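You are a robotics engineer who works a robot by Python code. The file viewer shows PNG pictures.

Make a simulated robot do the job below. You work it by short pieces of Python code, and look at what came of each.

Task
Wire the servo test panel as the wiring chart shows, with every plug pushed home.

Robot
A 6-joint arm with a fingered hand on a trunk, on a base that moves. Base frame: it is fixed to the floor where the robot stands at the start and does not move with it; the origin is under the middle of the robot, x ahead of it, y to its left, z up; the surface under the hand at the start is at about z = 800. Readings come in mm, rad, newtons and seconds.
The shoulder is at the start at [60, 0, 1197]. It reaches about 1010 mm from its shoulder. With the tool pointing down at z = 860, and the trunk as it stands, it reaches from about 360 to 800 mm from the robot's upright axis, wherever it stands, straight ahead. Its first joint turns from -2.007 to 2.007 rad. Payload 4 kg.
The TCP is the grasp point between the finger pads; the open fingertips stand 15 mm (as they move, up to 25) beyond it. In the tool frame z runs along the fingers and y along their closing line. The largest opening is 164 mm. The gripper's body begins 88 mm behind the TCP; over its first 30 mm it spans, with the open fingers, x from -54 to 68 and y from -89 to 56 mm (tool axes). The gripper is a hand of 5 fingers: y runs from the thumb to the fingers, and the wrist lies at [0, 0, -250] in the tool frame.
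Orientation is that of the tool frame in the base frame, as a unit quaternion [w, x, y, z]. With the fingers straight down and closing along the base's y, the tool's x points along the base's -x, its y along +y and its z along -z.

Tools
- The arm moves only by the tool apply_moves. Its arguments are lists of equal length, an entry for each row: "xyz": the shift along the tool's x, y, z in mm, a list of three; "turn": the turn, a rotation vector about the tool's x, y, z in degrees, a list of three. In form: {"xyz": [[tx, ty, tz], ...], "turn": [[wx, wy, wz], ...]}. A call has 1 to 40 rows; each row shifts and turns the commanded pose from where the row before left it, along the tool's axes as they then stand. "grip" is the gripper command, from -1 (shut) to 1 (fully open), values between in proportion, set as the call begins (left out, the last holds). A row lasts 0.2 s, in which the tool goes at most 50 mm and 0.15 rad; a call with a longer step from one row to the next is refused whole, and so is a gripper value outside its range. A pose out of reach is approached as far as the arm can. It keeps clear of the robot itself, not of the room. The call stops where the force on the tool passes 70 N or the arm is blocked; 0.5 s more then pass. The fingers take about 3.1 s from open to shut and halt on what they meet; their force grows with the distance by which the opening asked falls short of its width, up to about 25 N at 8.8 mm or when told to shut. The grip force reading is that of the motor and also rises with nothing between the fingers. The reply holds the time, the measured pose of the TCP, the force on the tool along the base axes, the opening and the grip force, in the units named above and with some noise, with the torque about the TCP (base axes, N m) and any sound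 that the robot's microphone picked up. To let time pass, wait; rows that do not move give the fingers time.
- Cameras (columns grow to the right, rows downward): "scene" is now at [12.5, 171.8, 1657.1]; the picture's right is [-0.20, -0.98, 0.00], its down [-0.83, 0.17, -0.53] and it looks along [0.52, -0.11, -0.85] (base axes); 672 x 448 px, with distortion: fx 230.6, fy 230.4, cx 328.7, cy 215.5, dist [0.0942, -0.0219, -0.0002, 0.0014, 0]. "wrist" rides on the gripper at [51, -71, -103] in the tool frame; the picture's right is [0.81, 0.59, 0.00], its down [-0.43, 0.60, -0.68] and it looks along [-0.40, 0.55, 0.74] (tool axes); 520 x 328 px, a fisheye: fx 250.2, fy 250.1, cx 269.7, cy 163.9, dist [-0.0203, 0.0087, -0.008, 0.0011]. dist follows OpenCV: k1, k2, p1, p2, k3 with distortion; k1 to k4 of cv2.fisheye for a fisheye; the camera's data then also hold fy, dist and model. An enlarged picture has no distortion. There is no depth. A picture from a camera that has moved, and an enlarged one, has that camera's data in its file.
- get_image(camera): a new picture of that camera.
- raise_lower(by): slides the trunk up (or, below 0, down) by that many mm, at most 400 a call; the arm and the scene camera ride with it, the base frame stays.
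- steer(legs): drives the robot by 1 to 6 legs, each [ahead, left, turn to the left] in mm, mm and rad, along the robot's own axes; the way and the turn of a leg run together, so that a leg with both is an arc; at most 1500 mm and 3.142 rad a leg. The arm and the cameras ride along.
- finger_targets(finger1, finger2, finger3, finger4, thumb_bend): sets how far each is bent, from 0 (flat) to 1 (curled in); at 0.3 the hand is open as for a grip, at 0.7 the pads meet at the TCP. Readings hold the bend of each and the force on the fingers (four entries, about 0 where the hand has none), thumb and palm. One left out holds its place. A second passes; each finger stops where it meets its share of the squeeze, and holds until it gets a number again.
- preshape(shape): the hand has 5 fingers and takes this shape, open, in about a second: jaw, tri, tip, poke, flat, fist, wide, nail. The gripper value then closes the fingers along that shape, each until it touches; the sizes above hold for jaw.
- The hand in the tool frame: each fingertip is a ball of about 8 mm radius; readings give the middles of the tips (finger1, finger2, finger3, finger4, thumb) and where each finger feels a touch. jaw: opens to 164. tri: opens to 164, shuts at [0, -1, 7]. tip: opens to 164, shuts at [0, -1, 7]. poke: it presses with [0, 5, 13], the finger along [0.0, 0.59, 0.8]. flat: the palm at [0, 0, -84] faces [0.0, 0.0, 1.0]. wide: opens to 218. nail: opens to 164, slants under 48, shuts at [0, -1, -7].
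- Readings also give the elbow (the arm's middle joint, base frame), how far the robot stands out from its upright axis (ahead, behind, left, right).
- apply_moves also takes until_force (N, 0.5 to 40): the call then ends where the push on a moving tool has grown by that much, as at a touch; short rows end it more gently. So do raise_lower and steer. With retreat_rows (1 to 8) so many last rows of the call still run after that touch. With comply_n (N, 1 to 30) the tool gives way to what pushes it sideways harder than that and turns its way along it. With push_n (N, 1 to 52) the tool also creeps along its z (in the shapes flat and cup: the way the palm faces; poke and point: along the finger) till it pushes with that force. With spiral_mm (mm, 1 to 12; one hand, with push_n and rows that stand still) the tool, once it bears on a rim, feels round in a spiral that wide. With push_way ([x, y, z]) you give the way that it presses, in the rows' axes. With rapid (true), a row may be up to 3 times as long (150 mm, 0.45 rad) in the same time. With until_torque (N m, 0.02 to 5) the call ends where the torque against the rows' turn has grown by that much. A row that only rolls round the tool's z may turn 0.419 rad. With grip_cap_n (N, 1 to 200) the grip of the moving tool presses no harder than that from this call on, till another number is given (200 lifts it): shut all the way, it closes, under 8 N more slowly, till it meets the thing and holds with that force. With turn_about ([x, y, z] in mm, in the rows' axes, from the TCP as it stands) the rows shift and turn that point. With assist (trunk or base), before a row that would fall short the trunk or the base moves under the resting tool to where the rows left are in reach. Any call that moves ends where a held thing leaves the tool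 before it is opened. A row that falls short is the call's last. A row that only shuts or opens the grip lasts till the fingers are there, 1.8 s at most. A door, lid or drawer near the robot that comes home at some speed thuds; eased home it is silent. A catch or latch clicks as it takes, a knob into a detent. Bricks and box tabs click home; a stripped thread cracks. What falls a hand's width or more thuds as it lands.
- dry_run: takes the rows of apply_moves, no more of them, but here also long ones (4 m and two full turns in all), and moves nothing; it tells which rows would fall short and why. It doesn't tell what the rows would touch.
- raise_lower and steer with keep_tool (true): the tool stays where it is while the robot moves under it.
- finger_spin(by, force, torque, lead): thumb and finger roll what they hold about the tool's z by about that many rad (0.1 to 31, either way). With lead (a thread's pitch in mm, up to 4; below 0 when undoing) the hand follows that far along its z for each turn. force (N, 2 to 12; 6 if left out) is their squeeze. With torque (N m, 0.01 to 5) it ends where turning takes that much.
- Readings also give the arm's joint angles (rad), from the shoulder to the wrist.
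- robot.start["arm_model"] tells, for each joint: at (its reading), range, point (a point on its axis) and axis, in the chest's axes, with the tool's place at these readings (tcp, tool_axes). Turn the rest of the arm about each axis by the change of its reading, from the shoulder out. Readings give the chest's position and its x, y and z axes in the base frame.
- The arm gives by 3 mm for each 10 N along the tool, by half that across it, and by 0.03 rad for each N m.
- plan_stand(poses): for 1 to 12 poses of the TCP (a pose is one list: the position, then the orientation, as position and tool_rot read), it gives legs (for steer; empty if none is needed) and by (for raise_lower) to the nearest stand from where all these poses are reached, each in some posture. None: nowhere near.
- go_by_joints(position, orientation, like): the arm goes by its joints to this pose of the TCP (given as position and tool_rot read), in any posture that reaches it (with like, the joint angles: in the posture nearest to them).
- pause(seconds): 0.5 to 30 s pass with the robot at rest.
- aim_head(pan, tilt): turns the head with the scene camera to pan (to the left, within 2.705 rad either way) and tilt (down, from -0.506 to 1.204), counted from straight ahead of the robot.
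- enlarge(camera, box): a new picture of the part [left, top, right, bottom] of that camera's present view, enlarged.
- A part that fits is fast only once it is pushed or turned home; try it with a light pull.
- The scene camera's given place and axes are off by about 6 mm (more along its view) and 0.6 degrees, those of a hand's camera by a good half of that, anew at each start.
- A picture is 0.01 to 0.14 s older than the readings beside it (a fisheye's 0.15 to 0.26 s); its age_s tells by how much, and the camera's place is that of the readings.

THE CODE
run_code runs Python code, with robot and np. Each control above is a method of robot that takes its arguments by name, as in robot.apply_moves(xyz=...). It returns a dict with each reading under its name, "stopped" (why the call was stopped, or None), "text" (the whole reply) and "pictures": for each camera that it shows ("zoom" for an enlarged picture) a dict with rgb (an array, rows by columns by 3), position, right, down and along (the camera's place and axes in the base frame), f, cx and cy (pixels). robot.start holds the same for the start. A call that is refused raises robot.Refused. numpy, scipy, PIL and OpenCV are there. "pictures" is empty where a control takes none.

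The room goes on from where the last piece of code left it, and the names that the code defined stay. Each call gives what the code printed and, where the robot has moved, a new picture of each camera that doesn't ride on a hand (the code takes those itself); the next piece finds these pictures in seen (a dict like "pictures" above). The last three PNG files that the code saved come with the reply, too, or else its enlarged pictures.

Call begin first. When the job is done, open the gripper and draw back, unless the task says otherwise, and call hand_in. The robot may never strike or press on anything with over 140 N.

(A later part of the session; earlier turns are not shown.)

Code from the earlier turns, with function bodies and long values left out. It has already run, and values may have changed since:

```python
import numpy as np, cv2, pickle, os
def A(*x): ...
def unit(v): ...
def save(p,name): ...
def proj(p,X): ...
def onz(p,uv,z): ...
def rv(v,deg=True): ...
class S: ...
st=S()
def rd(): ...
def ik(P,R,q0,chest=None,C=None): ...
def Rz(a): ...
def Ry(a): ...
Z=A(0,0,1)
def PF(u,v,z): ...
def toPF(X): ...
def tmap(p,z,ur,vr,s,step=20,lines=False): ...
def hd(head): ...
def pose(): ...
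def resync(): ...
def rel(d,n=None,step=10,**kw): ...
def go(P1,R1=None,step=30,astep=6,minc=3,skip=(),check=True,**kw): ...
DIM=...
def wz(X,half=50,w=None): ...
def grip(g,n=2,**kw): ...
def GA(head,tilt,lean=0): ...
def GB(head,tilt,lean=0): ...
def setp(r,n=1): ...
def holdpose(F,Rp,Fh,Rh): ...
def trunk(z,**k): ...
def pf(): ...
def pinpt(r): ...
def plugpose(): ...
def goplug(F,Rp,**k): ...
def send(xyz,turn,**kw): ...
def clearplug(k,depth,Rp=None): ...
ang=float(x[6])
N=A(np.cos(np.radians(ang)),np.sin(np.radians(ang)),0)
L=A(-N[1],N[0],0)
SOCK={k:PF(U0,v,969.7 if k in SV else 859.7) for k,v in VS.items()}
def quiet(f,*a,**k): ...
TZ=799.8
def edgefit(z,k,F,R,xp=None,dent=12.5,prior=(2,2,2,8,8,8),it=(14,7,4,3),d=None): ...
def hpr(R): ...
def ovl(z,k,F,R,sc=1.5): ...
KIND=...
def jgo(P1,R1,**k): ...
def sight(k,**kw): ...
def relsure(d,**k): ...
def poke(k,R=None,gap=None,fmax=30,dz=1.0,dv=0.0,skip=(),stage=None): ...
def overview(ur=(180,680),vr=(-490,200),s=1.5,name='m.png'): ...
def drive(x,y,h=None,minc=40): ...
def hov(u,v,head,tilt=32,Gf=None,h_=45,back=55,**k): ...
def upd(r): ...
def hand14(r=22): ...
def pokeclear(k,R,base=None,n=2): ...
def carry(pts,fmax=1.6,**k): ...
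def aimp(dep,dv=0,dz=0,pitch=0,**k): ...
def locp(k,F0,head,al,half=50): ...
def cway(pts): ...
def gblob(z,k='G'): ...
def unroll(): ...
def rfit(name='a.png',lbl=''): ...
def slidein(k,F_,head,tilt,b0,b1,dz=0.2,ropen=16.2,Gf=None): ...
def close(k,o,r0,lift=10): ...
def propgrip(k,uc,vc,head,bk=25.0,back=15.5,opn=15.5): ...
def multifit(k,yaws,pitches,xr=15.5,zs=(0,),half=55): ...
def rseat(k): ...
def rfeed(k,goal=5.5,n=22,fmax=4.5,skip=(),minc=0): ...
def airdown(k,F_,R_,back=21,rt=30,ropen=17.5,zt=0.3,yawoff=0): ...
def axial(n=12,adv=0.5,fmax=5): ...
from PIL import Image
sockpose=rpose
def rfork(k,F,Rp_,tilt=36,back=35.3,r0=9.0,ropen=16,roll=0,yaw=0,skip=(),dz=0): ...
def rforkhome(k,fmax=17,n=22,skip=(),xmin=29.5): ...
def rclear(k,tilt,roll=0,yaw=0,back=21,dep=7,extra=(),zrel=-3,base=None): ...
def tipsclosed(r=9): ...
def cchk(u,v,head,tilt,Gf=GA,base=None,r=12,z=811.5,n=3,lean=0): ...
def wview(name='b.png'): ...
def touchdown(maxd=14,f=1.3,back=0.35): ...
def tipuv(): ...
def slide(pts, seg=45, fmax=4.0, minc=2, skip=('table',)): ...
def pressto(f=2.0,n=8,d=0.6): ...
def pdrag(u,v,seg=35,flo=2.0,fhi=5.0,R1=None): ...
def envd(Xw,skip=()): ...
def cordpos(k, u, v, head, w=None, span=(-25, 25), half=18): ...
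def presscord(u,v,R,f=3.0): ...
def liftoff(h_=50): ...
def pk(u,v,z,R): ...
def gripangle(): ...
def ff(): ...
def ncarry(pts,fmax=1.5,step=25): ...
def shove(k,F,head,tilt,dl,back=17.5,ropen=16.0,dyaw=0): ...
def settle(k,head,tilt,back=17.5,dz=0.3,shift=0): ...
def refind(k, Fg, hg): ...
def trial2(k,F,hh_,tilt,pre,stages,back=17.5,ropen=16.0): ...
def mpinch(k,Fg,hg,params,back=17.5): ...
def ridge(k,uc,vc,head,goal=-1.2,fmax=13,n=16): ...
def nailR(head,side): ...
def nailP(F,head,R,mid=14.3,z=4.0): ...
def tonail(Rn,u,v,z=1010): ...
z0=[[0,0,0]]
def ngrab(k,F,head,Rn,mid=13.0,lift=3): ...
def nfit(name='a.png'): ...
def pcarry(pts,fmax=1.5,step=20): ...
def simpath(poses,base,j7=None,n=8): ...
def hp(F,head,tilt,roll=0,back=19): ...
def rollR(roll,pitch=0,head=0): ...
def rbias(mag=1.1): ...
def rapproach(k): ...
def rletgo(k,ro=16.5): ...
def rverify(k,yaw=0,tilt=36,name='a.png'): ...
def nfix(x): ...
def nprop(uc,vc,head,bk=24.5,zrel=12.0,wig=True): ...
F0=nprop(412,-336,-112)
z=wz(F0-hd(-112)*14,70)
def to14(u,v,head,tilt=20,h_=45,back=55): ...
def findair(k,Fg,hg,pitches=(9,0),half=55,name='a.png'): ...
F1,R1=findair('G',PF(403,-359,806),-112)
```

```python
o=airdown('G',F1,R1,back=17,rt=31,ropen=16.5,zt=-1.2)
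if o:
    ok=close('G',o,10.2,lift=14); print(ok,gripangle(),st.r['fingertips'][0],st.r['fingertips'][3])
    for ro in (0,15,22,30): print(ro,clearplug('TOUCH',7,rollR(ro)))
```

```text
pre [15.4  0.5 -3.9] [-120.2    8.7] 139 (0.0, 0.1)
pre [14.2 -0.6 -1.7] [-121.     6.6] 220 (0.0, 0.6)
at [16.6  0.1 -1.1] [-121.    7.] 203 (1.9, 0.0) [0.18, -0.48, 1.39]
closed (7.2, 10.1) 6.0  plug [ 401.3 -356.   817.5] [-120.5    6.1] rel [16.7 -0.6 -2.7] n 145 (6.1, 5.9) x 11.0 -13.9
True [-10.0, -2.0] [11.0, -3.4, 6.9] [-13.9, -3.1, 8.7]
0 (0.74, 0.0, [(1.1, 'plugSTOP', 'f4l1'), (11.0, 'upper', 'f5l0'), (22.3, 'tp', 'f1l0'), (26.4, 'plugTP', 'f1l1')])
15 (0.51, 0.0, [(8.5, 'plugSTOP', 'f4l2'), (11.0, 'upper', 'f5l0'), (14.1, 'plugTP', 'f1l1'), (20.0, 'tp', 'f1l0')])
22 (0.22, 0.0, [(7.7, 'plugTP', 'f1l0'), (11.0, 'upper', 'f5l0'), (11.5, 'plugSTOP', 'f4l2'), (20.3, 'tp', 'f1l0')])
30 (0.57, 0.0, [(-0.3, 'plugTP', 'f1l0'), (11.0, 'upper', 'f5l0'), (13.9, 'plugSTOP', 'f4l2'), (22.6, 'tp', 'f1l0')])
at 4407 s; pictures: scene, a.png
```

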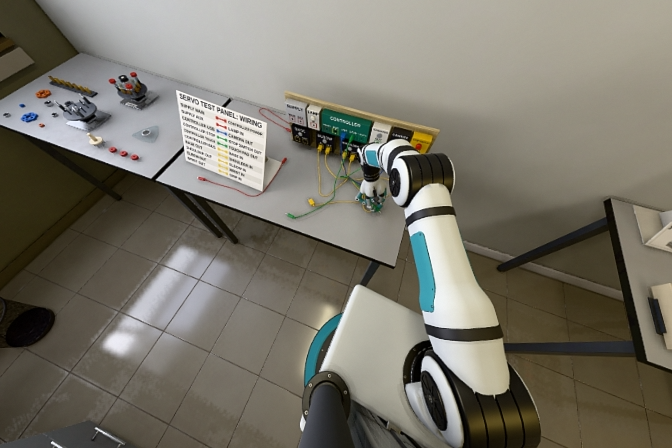

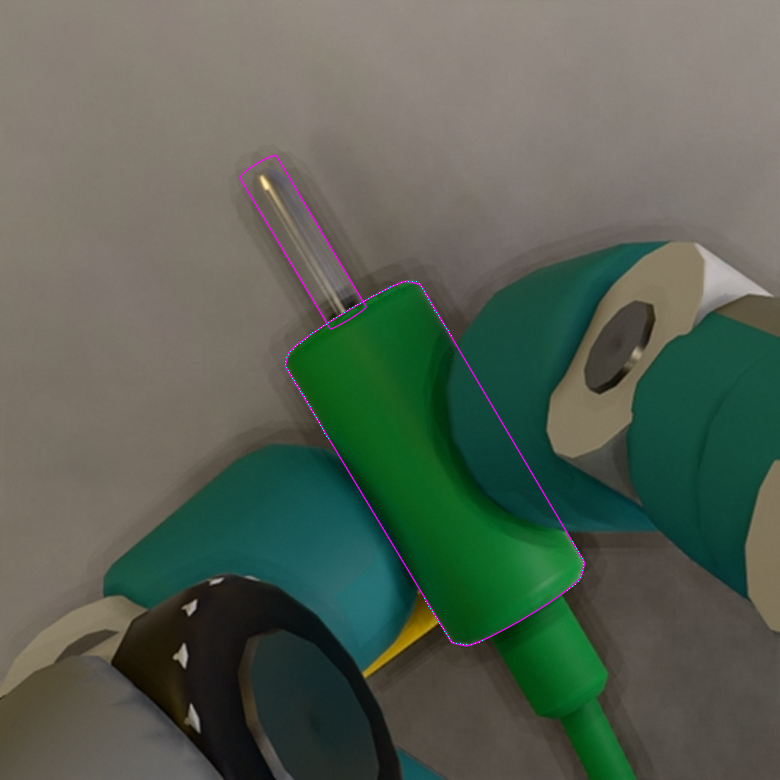

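```python
st.sk='TOUCH'; st.T=SOCK['TOUCH'].copy()
ok=carry([(405,-345,870,-100,3)]); trunk(1110,keep_tool=True); rfit(None)
ok=ok and carry([(425,-300,930,-65,0),(460,-230,972,-25,0),(510,-187,972,-2,0)]); rfit(None)
goplug(PF(530,-185,970),rollR(17),astep=4); rd(); rfit('a.png'); print(gripangle(),np.round(st.r['joint angles'],1), clearplug('TOUCH',7))
wview()
```

```text
(405, -345, 870, -100, 3) F [ 0.1 -0.2 -0. ] (5.9, 5.9)
trunk None [-128.3, -564.4, 1112.9]
 plug [ 405.3 -345.7  869.5] [-100.     3.4] rel [16.7 -0.2 -3.4] n 144 (5.9, 5.8) x 11.0 -13.9
(425, -300, 930, -65, 0) F [-0.1 -0.1  0.1] (5.8, 5.7)
(460, -230, 972, -25, 0) F [ 0.1  0.  -0.1] (5.9, 5.6)
(510, -187, 972, -2, 0) F [-0.   0.2 -0.2] (5.9, 5.5)
 plug [ 509.8 -186.1  972.2] [ 0.5 -1.1] rel [16.7 -0.1 -3.4] n 142 (5.9, 5.5) x 11.0 -13.9
BAD FIT 65
 plug [ 530.1 -185.2  969.9] [ 0.1 -0. ] rel [17.1  3.7 -2.4] n 65 (6.8, 7.3) x 12.4 -9.3
[-4.0, -19.0] [-0.6  0.6  0.   1.5 -0.1  0.4 -2.4] (0.49, 0.0, [(10.2, 'upper', 'f5l0'), (12.3, 'plugTP', 'f1l1'), (12.6, 'plugSTOP', 'f4l1'), (21.4, 'tp', 'f1l0')])
at 4422 s; pictures: scene, a.png, b.png
```

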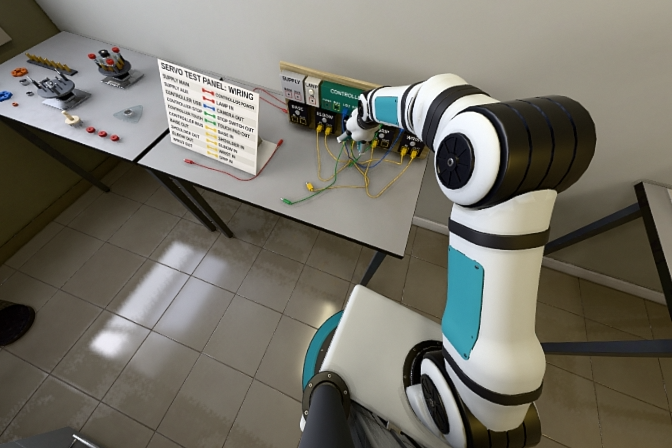

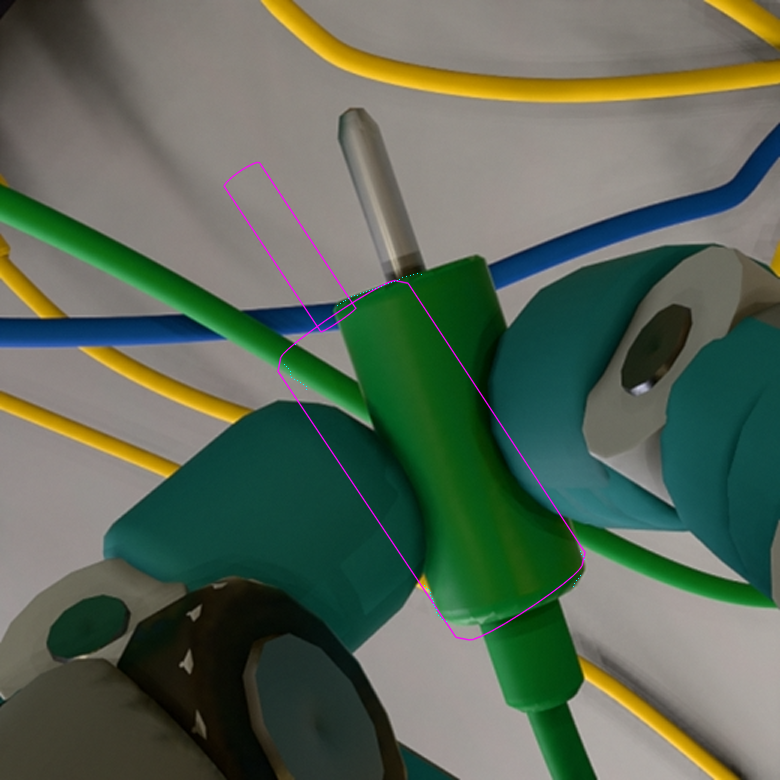

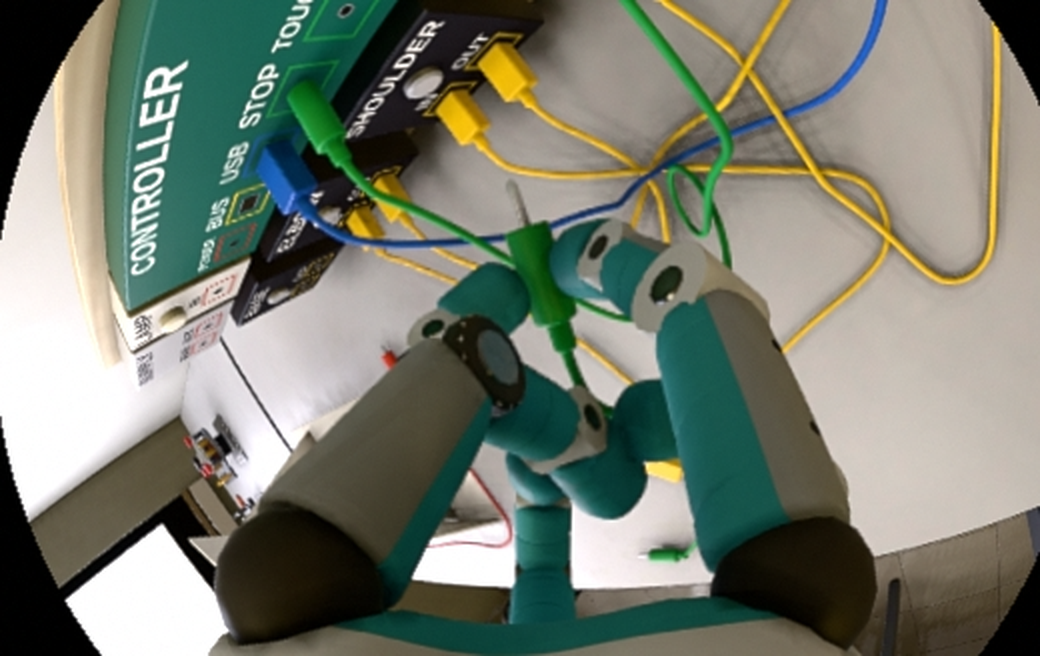

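```python
def refit_r(yaws=(-14,0,14),pitches=(0,),xr=None,zs=(-2.5,)):
    h0=hpr(plugpose()[1])[0]
    F1,R1=multifit(st.k,[h0+y for y in yaws],pitches,xr=xr or st.rel[0],zs=zs); P,R=pose(); st.Rh=R.T@R1; st.Fh=R.T@(F1-P); rfit('a.png')
refit_r((-14,-20,-8)); print(gripangle(),st.r['fingertips'][0],st.r['fingertips'][3],st.r['touch'])
for ro in (-5,0,5): print(ro,clearplug('TOUCH',7,rollR(ro)))
```

```text
-13.919585056205753 0 -2.5 -> [-41.9 -33.4] [28.5 -7.5  6.2] 60 0.223
-19.91958505620575 0 -2.5 -> [-15.4   4.6] [16.7  0.4 -5. ] 94 0.039
-7.919585056205752 0 -2.5 -> [0.8 5.4] [16.3  0.7 -2.5] 60 0.263
 plug [ 529.6 -191.7  967.5] [-15.3   4.7] rel [17.   1.7 -3.3] n 96 (6.8, 7.3) x 12.4 -9.3
[-4.0, -19.0] [12.4, -1.0, 8.0] [-9.3, -5.1, 7.4] [[7.4, -1.4, 10.4], None, None, [-4.1, -5.1, 7.6], None]
-5 (0.09, 0.0, [(9.5, 'plugSTOP', 'f4l1'), (9.5, 'tp', 'f1l0'), (10.2, 'upper', 'f1l1'), (18.2, 'plugTP', 'f1l1')])
0 (-0.05, 0.0, [(9.0, 'tp', 'f1l0'), (10.2, 'upper', 'f1l1'), (12.0, 'plugSTOP', 'f4l1'), (13.8, 'plugTP', 'f1l1')])
5 (-0.23, 0.0, [(8.5, 'plugTP', 'f1l0'), (9.1, 'tp', 'f1l0'), (10.2, 'upper', 'f1l1'), (14.3, 'plugSTOP', 'f4l2')])
at 4422 s; pictures: a.png
```

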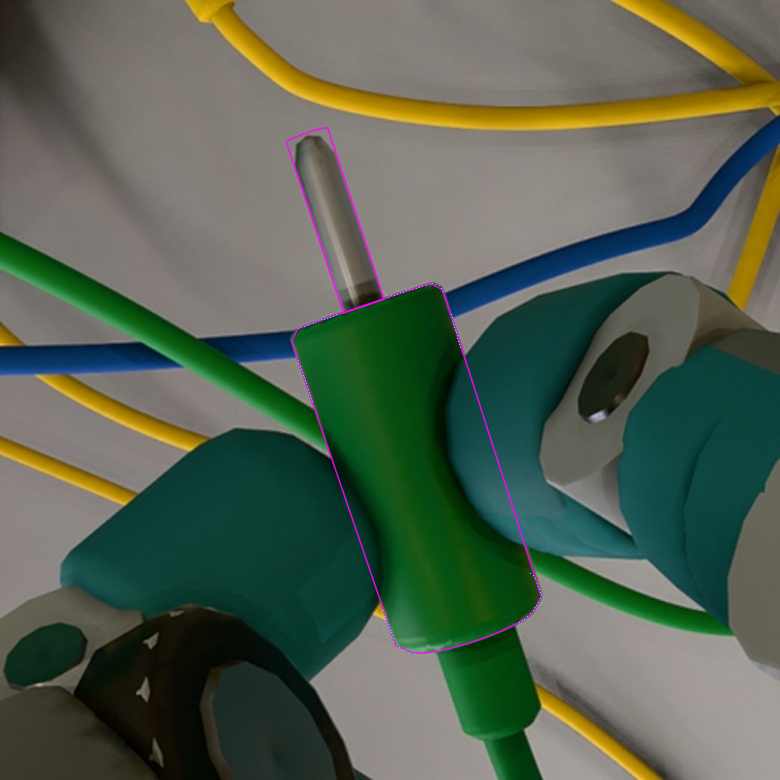

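```python
def mbase(k,roll,b,deps=(-70,7)):
    o=[]
    for d in deps:
        P,R=holdpose(SOCK[k]+N*(d-DIM[st.k]['Lm']),rollR(roll),st.Fh,st.Rh); q,e,m=ik(P,R,A(st.r['joint angles']),chest=A(b)); o.append((round(m,2),round(e,1),np.round(q[4:],1)))
    return o
for b in ((-128,-565,1050),(-128,-650,1110),(-110,-700,1080),(-100,-740,1060)): print(b,mbase('TOUCH',-3,b))
```

```text
(-128, -565, 1050) [(0.13, 0.0, array([ 0.1,  0.5, -2.9])), (0.07, 0.0, array([ 0.1,  0.6, -2.9]))]
(-128, -650, 1110) [(0.34, 0.0, array([-0. ,  0.5, -2.7])), (0.23, 0.0, array([ 0. ,  0.7, -2.8]))]
(-110, -700, 1080) [(0.45, 0.0, array([-0.1,  0.6, -2.5])), (0.33, 0.0, array([-0. ,  0.8, -2.7]))]
(-100, -740, 1060) [(0.51, 0.0, array([-0.1,  0.7, -2.5])), (0.17, 1.4, array([-0.1,  1. , -2.6]))]
at 4422 s; pictures: none, as the robot has not moved
```

```python
r=upd(robot.steer(legs=[[12,-125,0]],keep_tool=True)); rd(); resync(); print(r['stopped'],st.r['robot x, y, heading'],pf())
rfit(None)
goplug(PF(545,-185,970),rollR(-3),astep=3,step=8); rd(); rfit(None); print(np.round(st.r['joint angles'],1), clearplug('TOUCH',7))
rapproach('TOUCH')
```

```text
None [-112.7, -691.9, 0.016] (6.6, 7.4)
 plug [ 530.3 -191.3  966.3] [-15.    5.1] rel [17.1  1.6 -3.3] n 95 (6.6, 7.4) x 12.4 -9.3
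 plug [ 545.2 -184.9  969.8] [0.1 0.1] rel [17.2  1.6 -3.5] n 125 (6.7, 7.3) x 12.4 -9.3
[-0.8  0.8  0.   1.2 -0.1  0.5 -2.5] (0.33, 0.0, [(10.0, 'tp', 'f1l0'), (10.5, 'upper', 'f1l1'), (10.7, 'plugSTOP', 'f4l1'), (16.4, 'plugTP', 'f1l1')])
no sight
 plug [ 584.4 -185.3  969.6] [0.1 0.4] rel [17.2  1.6 -3.6] n 145 (6.7, 7.1) x 12.4 -9.3
no sight
 plug [ 600.5 -184.7  968.8] [-0.1 -0. ] rel [17.2  1.5 -3.5] n 151 (6.7, 7.2) x 12.4 -9.3
bias 0.61 -0.92 gap 16.9 [-2.8  0.8 -1.2] [ 0. -0.] [ 0.4 -0.3 -0.2] (6.7, 7.2)
at 4434 s; pictures: scene, a.png
```

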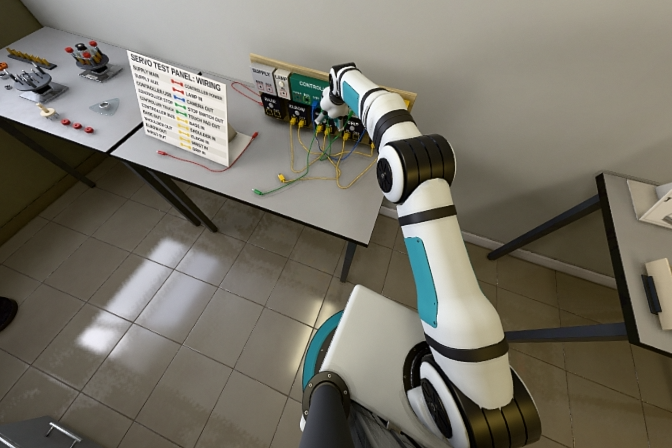

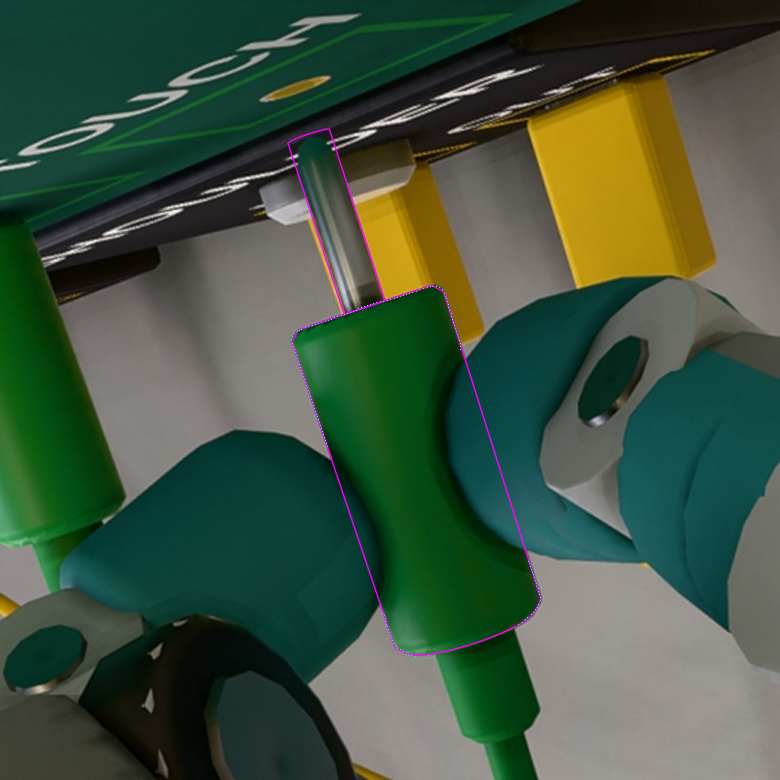

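```python
aimp(-55,step=10); rd(); d1=sight('TOUCH'); aimp(-40,step=10); rd(); d2=sight('TOUCH'); rfit(None)
dv,dz=rbias(); aimp(-11,dv,dz,step=6,minc=0); rd(); rfit(None); aimp(-3,dv,dz,step=4,minc=0); rd(); print(rseat('TOUCH'))
im=np.array(ovl(st.z,st.k,*plugpose())); uv=proj(st.z,st.T)*1.5; cv2.circle(im,(int(uv[0]),int(uv[1])),3,(255,0,0),-1); Image.fromarray(im).save('a.png')
```

```text
sight [ 1.03 -0.11  0.3 ] rms 0.02 LAMP POWER BUS
sight [ 0.38  0.15 -0.37] rms 0.02 POWER BUS
 plug [ 572.6 -184.6  969.6] [0.5 0.6] rel [16.1  1.6 -4.2] n 134 (6.6, 7.2) x 12.4 -9.0
 plug [ 600.6 -184.2  968.6] [-0.   0.1] rel [16.1  1.6 -4.2] n 151 (6.7, 7.2) x 12.4 -9.0
(np.float64(17.055421116856145), array([-2.96,  0.2 , -0.83]), array([-0.39, -0.31, -0.  ]), array([-0.12,  0.01, -0.3 ]))
at 4441 s; pictures: scene, a.png
```

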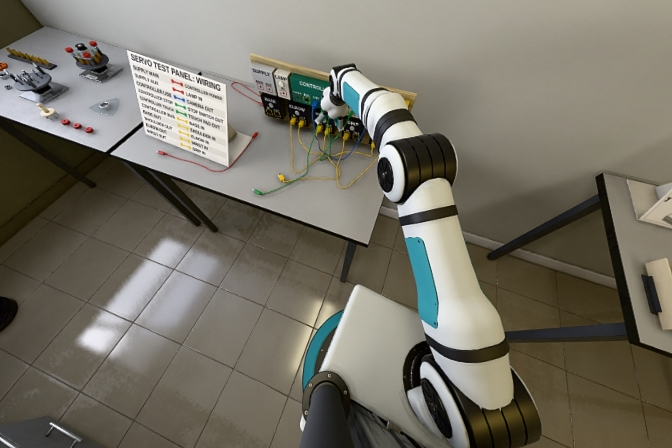

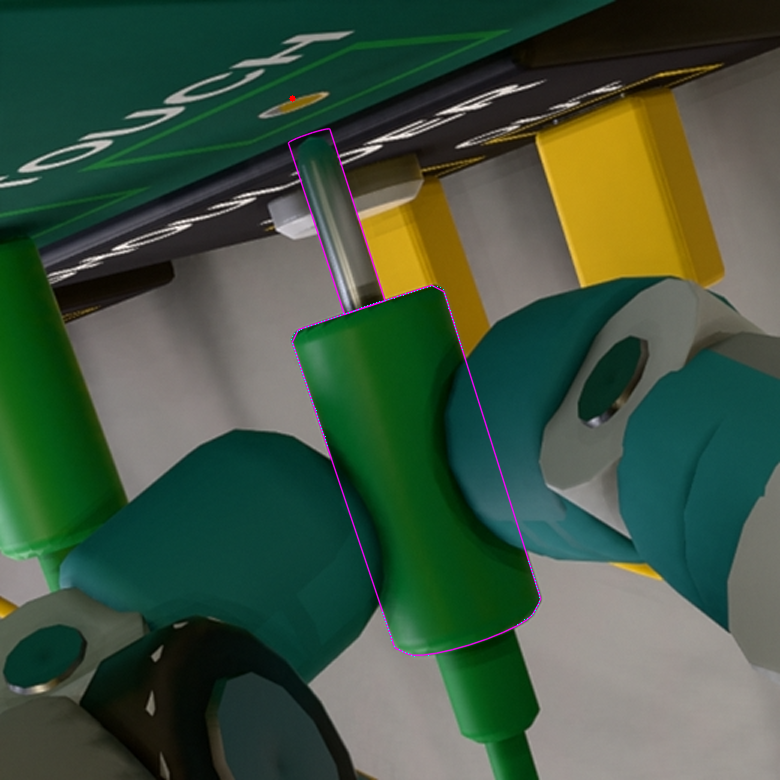

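```python
out=rfeed('TOUCH',goal=6.5,n=22,fmax=4.8)
print(st.r['fingertips'])
```

```text
gap 15.6 tip[-1.5  0.2 -0.9] hp[-0.4 -0.2] rel[16.1  1.5 -4. ] n151 F[-0.3  0.3 -0.2] (6.7, 7.3) 
gap 14.1 tip[ 0.   0.2 -0.9] hp[-0.4 -0.3] rel[16.1  1.5 -4. ] n149 F[-0.2  0.   0. ] (6.7, 7.2) 
gap 13.3 tip[ 0.8  0.2 -0.9] hp[-0.4 -0.3] rel[16.1  1.5 -4.1] n147 F[ 0.2  0.2 -0.2] (6.7, 7.2) 
gap 12.6 tip[ 1.5  0.5 -1.2] hp[0.1 0.3] rel[16.2  1.5 -4. ] n128 F[-0.   0.1 -0. ] (6.8, 7.2) 
gap 12.0 tip[ 2.1  1.6 -1.1] hp[ 1.8 -0.1] rel[17.2  1.5 -3.6] n127 F[-0.4  0.2 -0. ] (6.8, 7.6) 
gap 11.2 tip[ 2.9  2.3 -1.2] hp[2.  0.1] rel[17.2  1.4 -3.5] n128 F[-0.5 -0.2  0.4] (6.9, 7.6) 
gap 10.4 tip[ 3.7  2.1 -1.7] hp[0.  0.3] rel[16.7  1.6 -3.7] n122 F[-1.1  0.   0.5] (7.1, 7.6) 
gap 9.9 tip[ 4.2  2.  -1.3] hp[-0.6 -1.1] rel[16.1  1.8 -4. ] n123 F[-2.5 -0.1  0.4] (7.2, 7.9) 
gap 11.0 tip[ 3.   4.4 -0.1] hp[-2.6 -6.6] rel[14.4  2.4 -6.1] n122 F[-1.3 -3.4 -0.5] (8.8, 4.6) 
slip
[[9.8, -4.4, 7.0], [16.4, 22.2, -32.0], [-16.3, 21.3, -30.9], [-13.0, -0.7, 8.4], [-0.1, 28.1, -39.9]]
at 4451 s; pictures: scene, a.png
```

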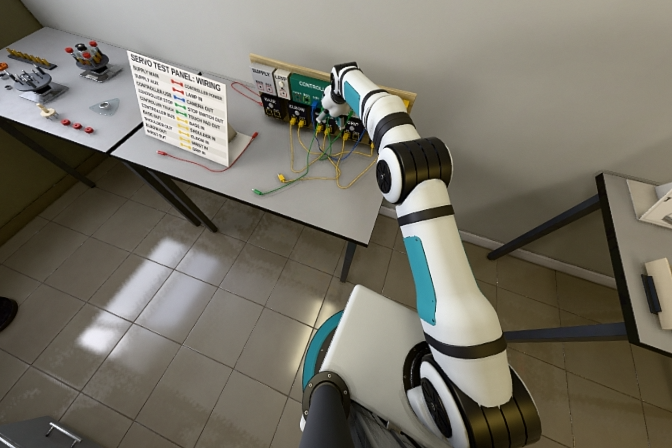

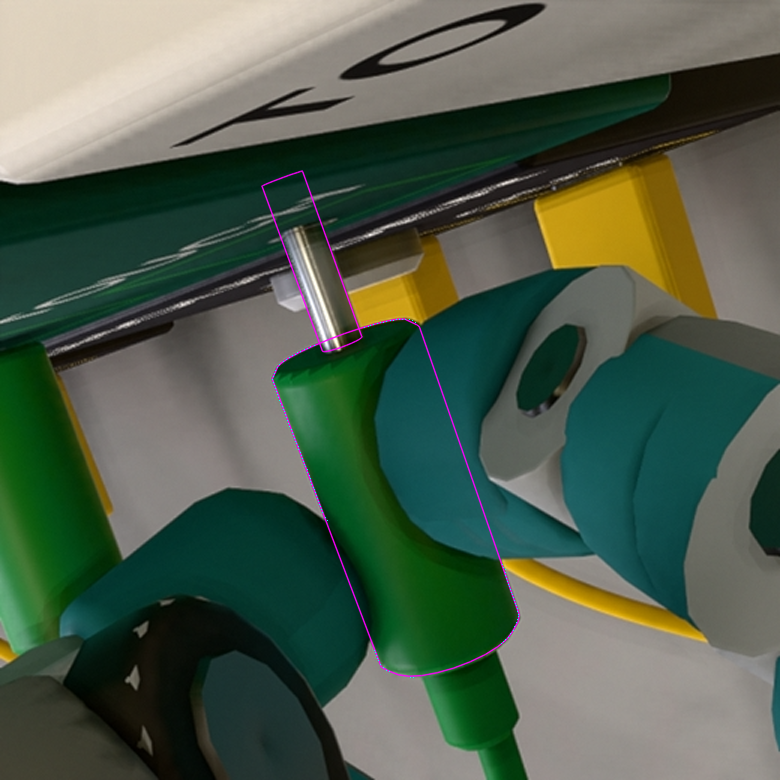

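```python
quiet(rel,N*4.5-L*1.5,n=1,filt=0); rd()
print(pf(),np.round(toPF(st.r['mean force']),1),st.r['fingertips'][0],st.r['fingertips'][3])
z=wz(st.T-N*20,55); Image.fromarray(z['rgb']).resize((780,780)).save('a.png')
```

```text
(8.6, 5.2) [-5.  -2.9  0.4] [9.8, -4.4, 7.0] [-11.8, 1.8, 7.1]
at 4452 s; pictures: scene, a.png
```

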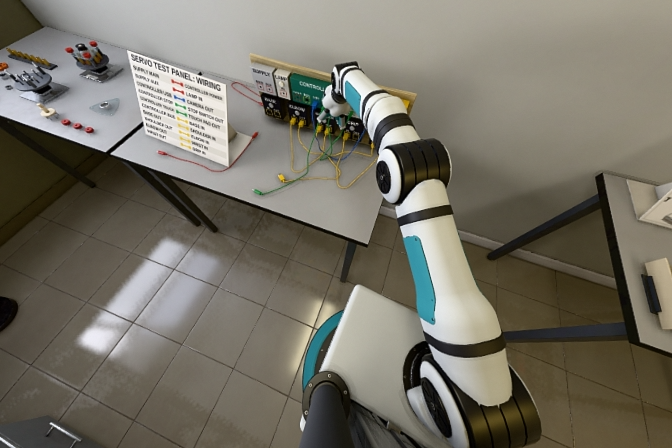

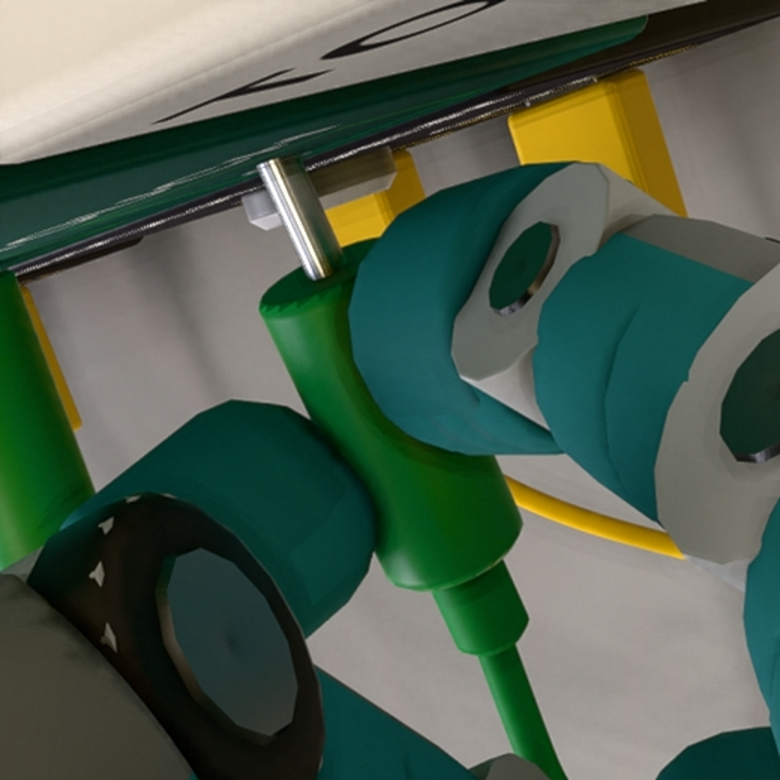

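```python
quiet(rel,-N*1.2+Z*1.5-L*0.8,n=1,filt=0); print(pf(),np.round(toPF(st.r['ft_force']),1))
setp(16.5); rd(); print(pf(),np.round(toPF(st.r['mean force']),1))
z=wz(st.T-N*20,55); Image.fromarray(z['rgb']).resize((780,780)).save('b.png')
relsure(-N*14+Z*5,step=3); rd(); resync()
F_,Rp_,im=sockpose('TOUCH',9.8,starts=((0,-5),(0,-12),(6,-8),(-6,-8),(0,-20))); save(im,'a.png')
```

```text
(7.8, 4.7) [-3.5 -1.5 -1.8]
(0.0, 0.0) [ 0.   0.1 -0. ]
in socket [-9.5  0.6 -1.7] [-0.9 -5.2] 219 0.017
at 4456 s; pictures: scene, b.png, a.png
```

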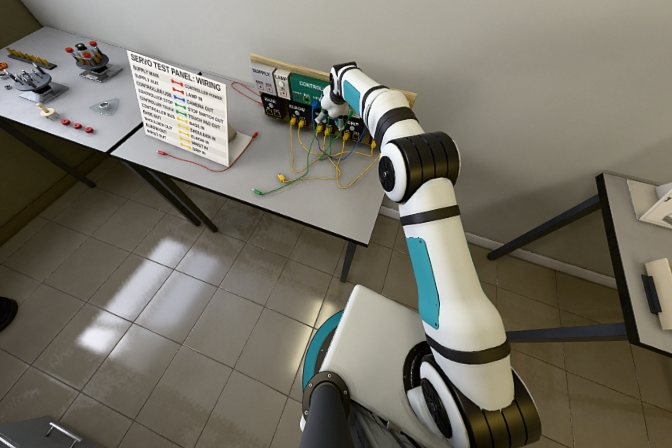

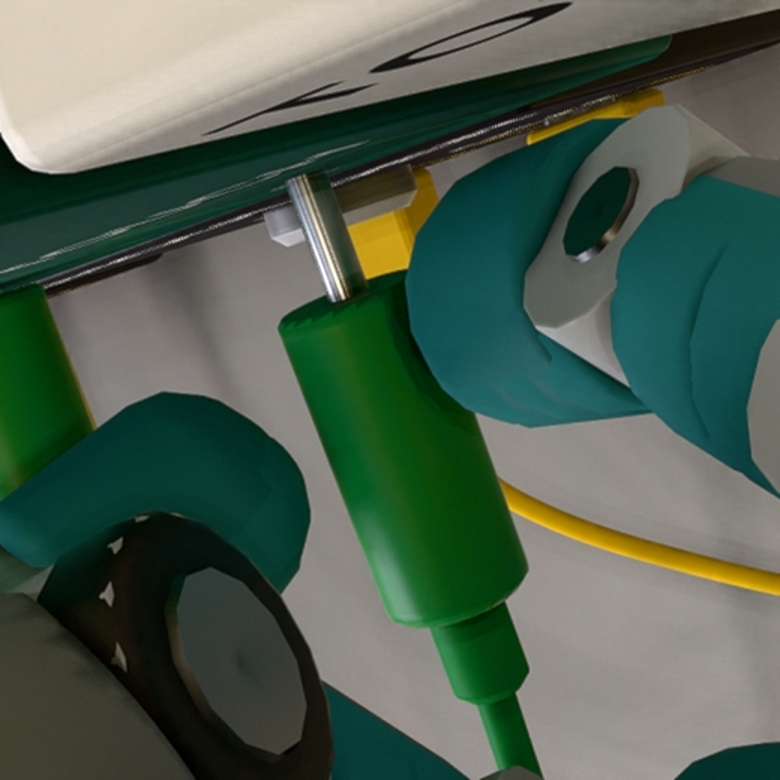

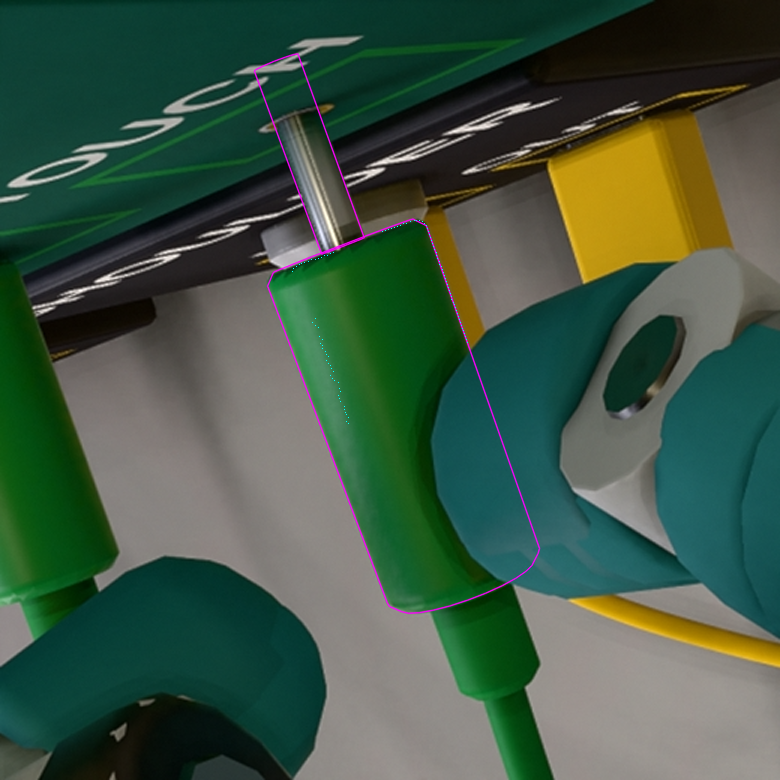

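```python
def rregrip(k,F,Rp_,roll=15,tilt=33,yaw=0,back=20,r0=10.5,ropen=16.5):
    kind=KIND[k]; R=rv(N*roll)@GA(yaw,tilt); G=F-Rp_[:,0]*back
    setp(ropen); P=G-R@pinpt(13.0)
    go(P-N*9+Z*7,R,step=5,astep=3,minc=0); rd(); resync()
    z=wz(F-Rp_[:,0]*13,55); F,Rp_,inf=edgefit(z,kind,F,Rp_,prior=(2,2,2,0.01,4,4)); e=hpr(Rp_); Rp_=Rz(ang+e[0])@Ry(e[1])
    d=unit(F-z['position']); G=F-Rp_[:,0]*back-d*0.8; P=G-R@pinpt(13.0)
    go(P,R,step=3,minc=0); rd(); print('fit',np.round(toPF(F-st.T),1),np.round(e[:2],1),inf['n'],pf())
    setp(r0); rd(); P,R=pose(); st.k=kind; st.Rh=R.T@Rp_; st.Fh=R.T@(F-P)
    gap,t,e,f=rseat(k); print('gap %.1f'%gap,np.round(t,1),np.round(e[:2],1),np.round(st.rel,1),st.inf['n'],np.round(f,1),pf(),gripangle())
    save(ovl(st.z,st.k,*plugpose()),'a.png')
rregrip('TOUCH',F_,Rp_)
```

```text
fit [-9.1  0.1 -1.8] [-2.4 -7.4] 201 (0.1, 0.1)
gap 10.4 [ 3.6 -0.4  0.6] [-3.6 -7.5] [20.1  1.1 -0.1] 147 [-0.1  0.1  0.3] (5.1, 5.2) [22.0, -17.0]
at 4462 s; pictures: scene, a.png
```

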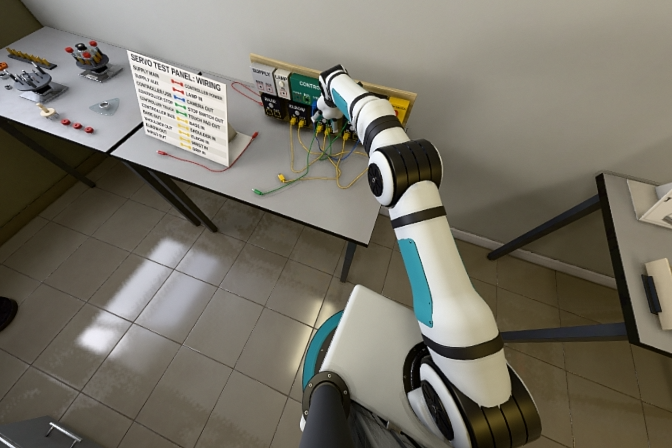

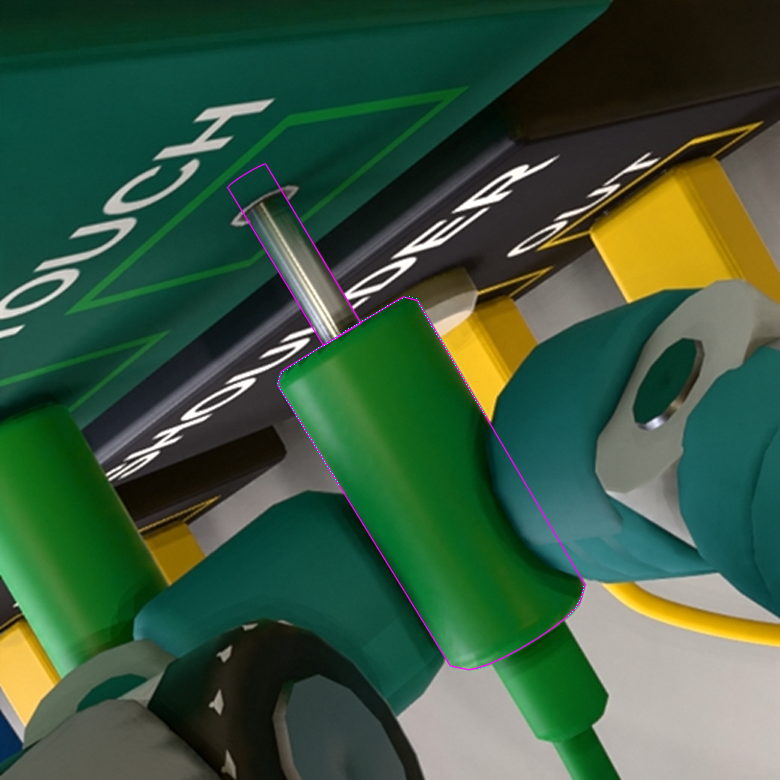

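```python
aimp(3.6,0.3,-0.4,step=2,astep=2,minc=0); rd(); print(rseat('TOUCH'),pf())
out=rfeed('TOUCH',goal=6.3,n=14,fmax=4.8)
```

```text
(np.float64(11.451346706388897), array([ 2.64, -0.26, -0.48]), array([-1.31,  0.26,  0.  ]), array([-0.57, -0.14, -0.28])) (5.2, 5.3)
gap 11.1 tip[ 2.9 -1.2 -0.4] hp[-2.7  0.2] rel[20.2  1.2  0.7] n150 F[-1.  -0.3  0.6] (5.2, 5.2) 
gap 10.7 tip[ 3.4  0.3 -1.2] hp[0.7 1.7] rel[19.9  0.9  1.1] n135 F[-1.9 -0.2 -0. ] (5.1, 5.3) 
gap 9.9 tip[ 4.2  0.1 -0.5] hp[ 0.  -0.2] rel[19.9  1.1  1.3] n128 F[-2.9 -0.5  0. ] (5.2, 5.4) 
gap 9.4 tip[ 4.7 -0.3 -0.8] hp[-0.9 -0.2] rel[19.3  1.1  0.4] n135 F[-3.1  0.4  0.2] (5.3, 5.2) 
gap 8.8 tip[ 5.3  0.1 -0.9] hp[0.2 0.4] rel[19.   1.1  0.6] n132 F[-3.4 -0.4  0.3] (5.2, 5.3) 
gap 7.5 tip[ 6.6  0.1 -0.4] hp[-0.1 -1.2] rel[20.1  0.7 -0.7] n149 F[-2.9  0.6  0.2] (5.2, 5.4) 
gap 6.6 tip[ 7.5 -0.2 -0.3] hp[-0.5 -0.5] rel[20.1  0.6 -0.6] n146 F[-2.9  0.2  0.4] (5.2, 5.3) 
gap 5.9 tip[ 8.2 -0.5 -0. ] hp[-0.6 -0.4] rel[19.9  0.5 -0.5] n150 F[-3.2  0.4  0.1] (5.3, 5.4) 
in
at 4473 s; pictures: scene, a.png
```

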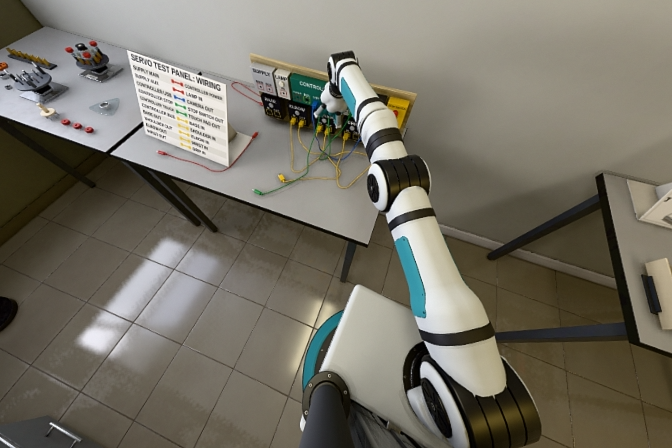

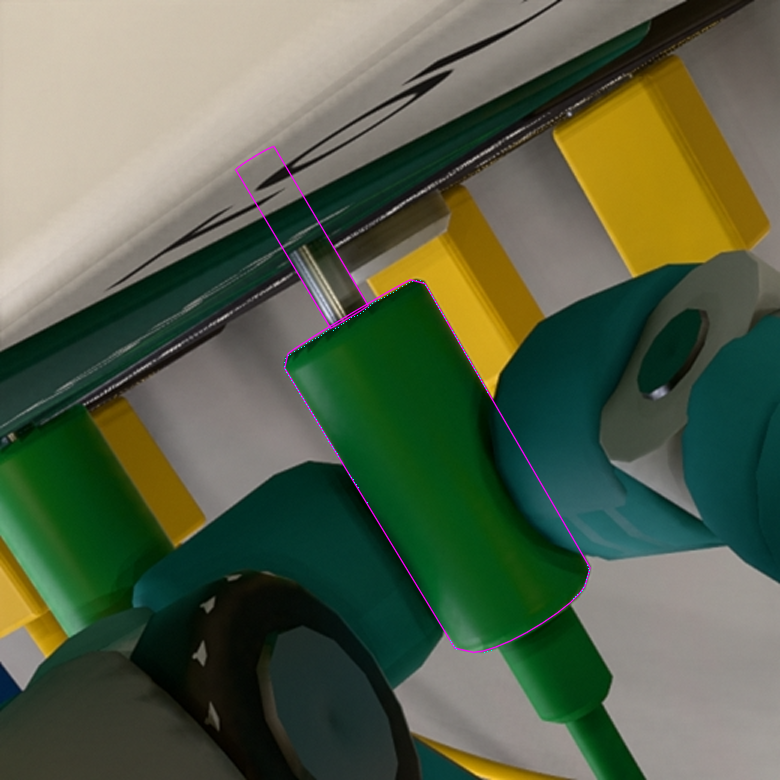

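```python
F_,Rp_=rletgo('TOUCH')
print(pokeclear('TOUCH',GB(0,48)))
ok=poke('TOUCH',dz=-0.5,fmax=22)
hand14(22); print(rverify('TOUCH'))
```

```text
open (0.0, 0.1)
in socket [-6.5 -0.6  0.9] [-1.4 -1.7] 263 0.02
(0.68, [(18.0, 'upper', 'f3l1'), (25.0, 'plugSTOP', 'f1l1')], array([-0.84,  1.07,  0.  ,  0.87, -0.87,  0.73,  1.28]))
sight [-0.81 -1.02 -0.56] rms 0.07 POWER GO
poke -55:3 -51:4 -50:4 -49:3 -47:5 -47:8 -44:10 -43:12 -42:11 -41:13 end [-40.94   2.81  -2.33] [-14.73   1.55  -1.49] SNAP
sight [ 1.33  0.32 -0.6 ] rms 0.02 LAMP POWER BUS GO
in socket [ 0.6  0.6 -1.2] [-0.4 -0.1] 116 0.029
-0.6067388215905871
at 4523 s; pictures: scene, a.png
```

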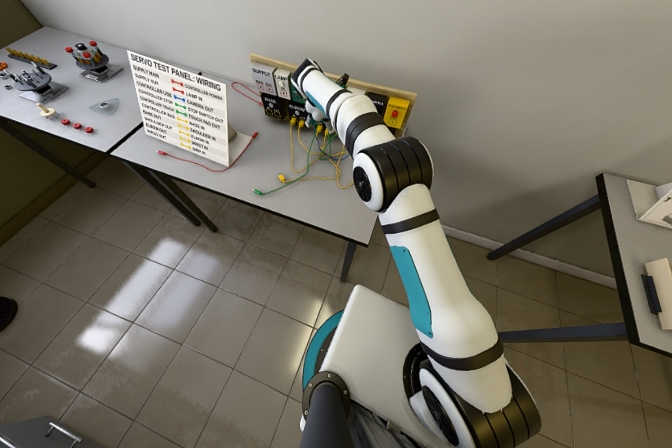

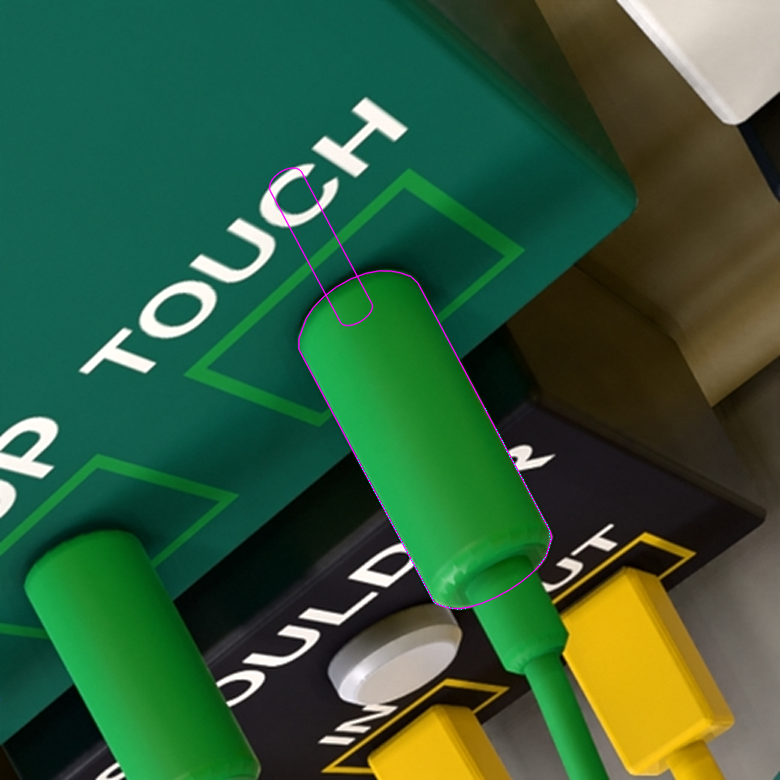

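```python
rel(-N*60+Z*70,step=20); jgo(PF(330,-520,1080),GA(-50,20)); drive(-130,-400); trunk(1230); robot.aim_head(pan=0.35,tilt=1.05); rd()
overview(ur=(170,680),vr=(-500,200),s=1.6)
```

```text
drive None [-129.8, -396.3, 0.016]
trunk None [-131.7, -394.9, 1228.5]
at 4536 s; pictures: scene, m.png
```

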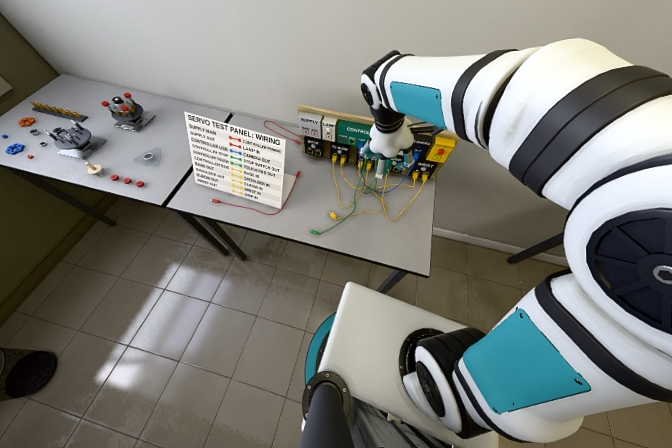

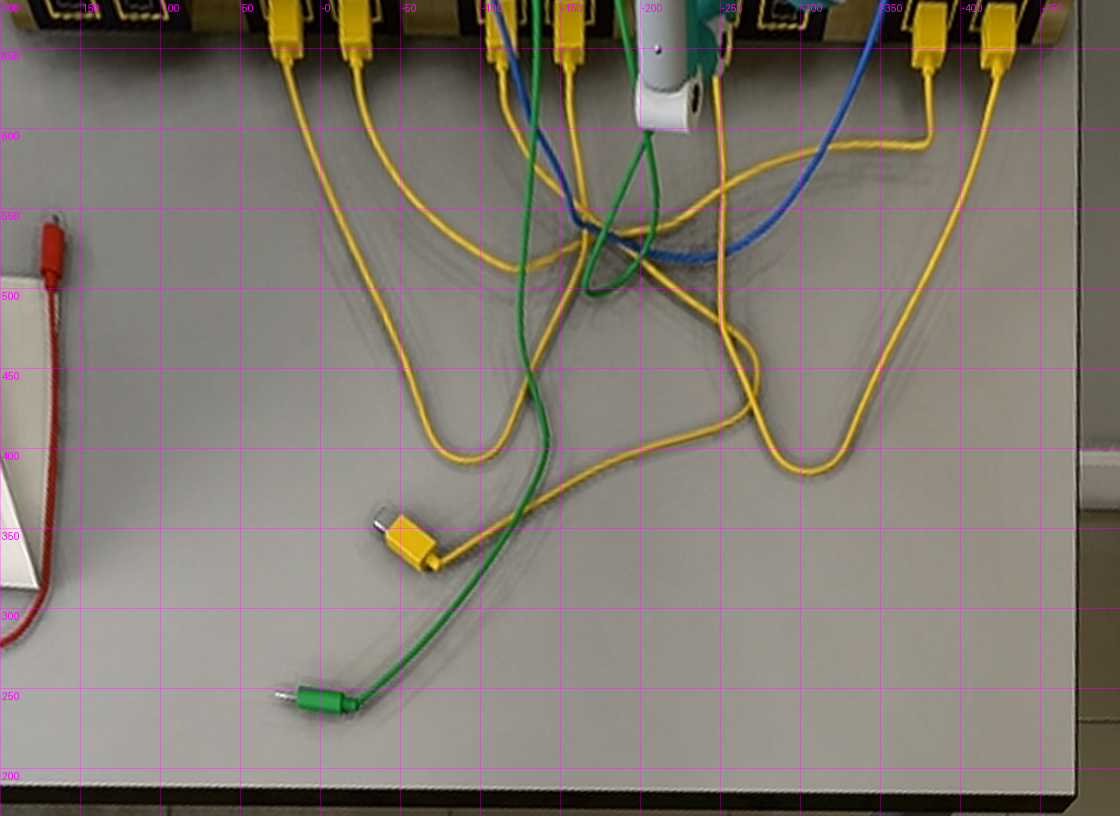

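```python
def nloc(k,Fg,hg,side):
    Rn=nailR(hg,side); go(nailP(Fg,hg,Rn)+Z*40+Rn@A(-26,8,0),Rn); rd()
    z=wz(A(Fg)-hd(hg)*13,55); X=onz(z,gblob(z,k),TZ+6.5); best=None
    for dh in (0,-15,15,-30,30):
        F1,R1,inf=edgefit(z,k,X+hd(hg+dh)*14,Rz(ang+hg+dh),prior=(5,5,0.3,0.01,1,10),it=(24,14,7,4,3))
        if best is None or inf['n']-1000*inf['rms']>best[0]: best=(inf['n']-1000*inf['rms'],F1,R1,inf)
        if inf['n']>200 and inf['rms']<0.05: break
    _,F1,R1,inf=best; save(ovl(z,k,F1,R1),'b.png')
    d=unit(F1-z['position']); F1=F1+d*(TZ+6.5-F1[2])/d[2]
    print('nloc',np.round(toPF(F1),1),np.round(hpr(R1)[:2],1),inf['n'],round(inf['rms'],3)); return F1,hpr(R1)[0],inf['n']
Rn=nailR(86,-1); tonail(Rn,270,-20)
F_,h_,n_=nloc('G',PF(244,13,806.3),86,-1)
if n_>150:
    Rn=nailR(h_,-1); go(nailP(F_,h_,Rn,12.5)+Z*25,Rn)
    ok=ngrab('G',F_,h_,Rn,mid=12.5); nfix(12.5); nfit(); nfix(12.5)
```

```text
nloc [245.7   6.7 806.3] [82.2  1. ] 238 0.022
nail None [np.float64(10.6), np.float64(7.0), np.float64(7.0), np.float64(10.6), np.float64(8.0)] 13.4 [0.0, 1.8, 1.7, 0.0, 3.5, 0.0] [None, [7.3, 3.5, -6.3], [-7.8, 4.9, -6.8], None, [-0.3, -7.9, -6.6]]
nfit [13.4 -0.7 -5.5] [81.2  1.1] 69 0.02
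at 4555 s; pictures: scene, b.png, a.png
```

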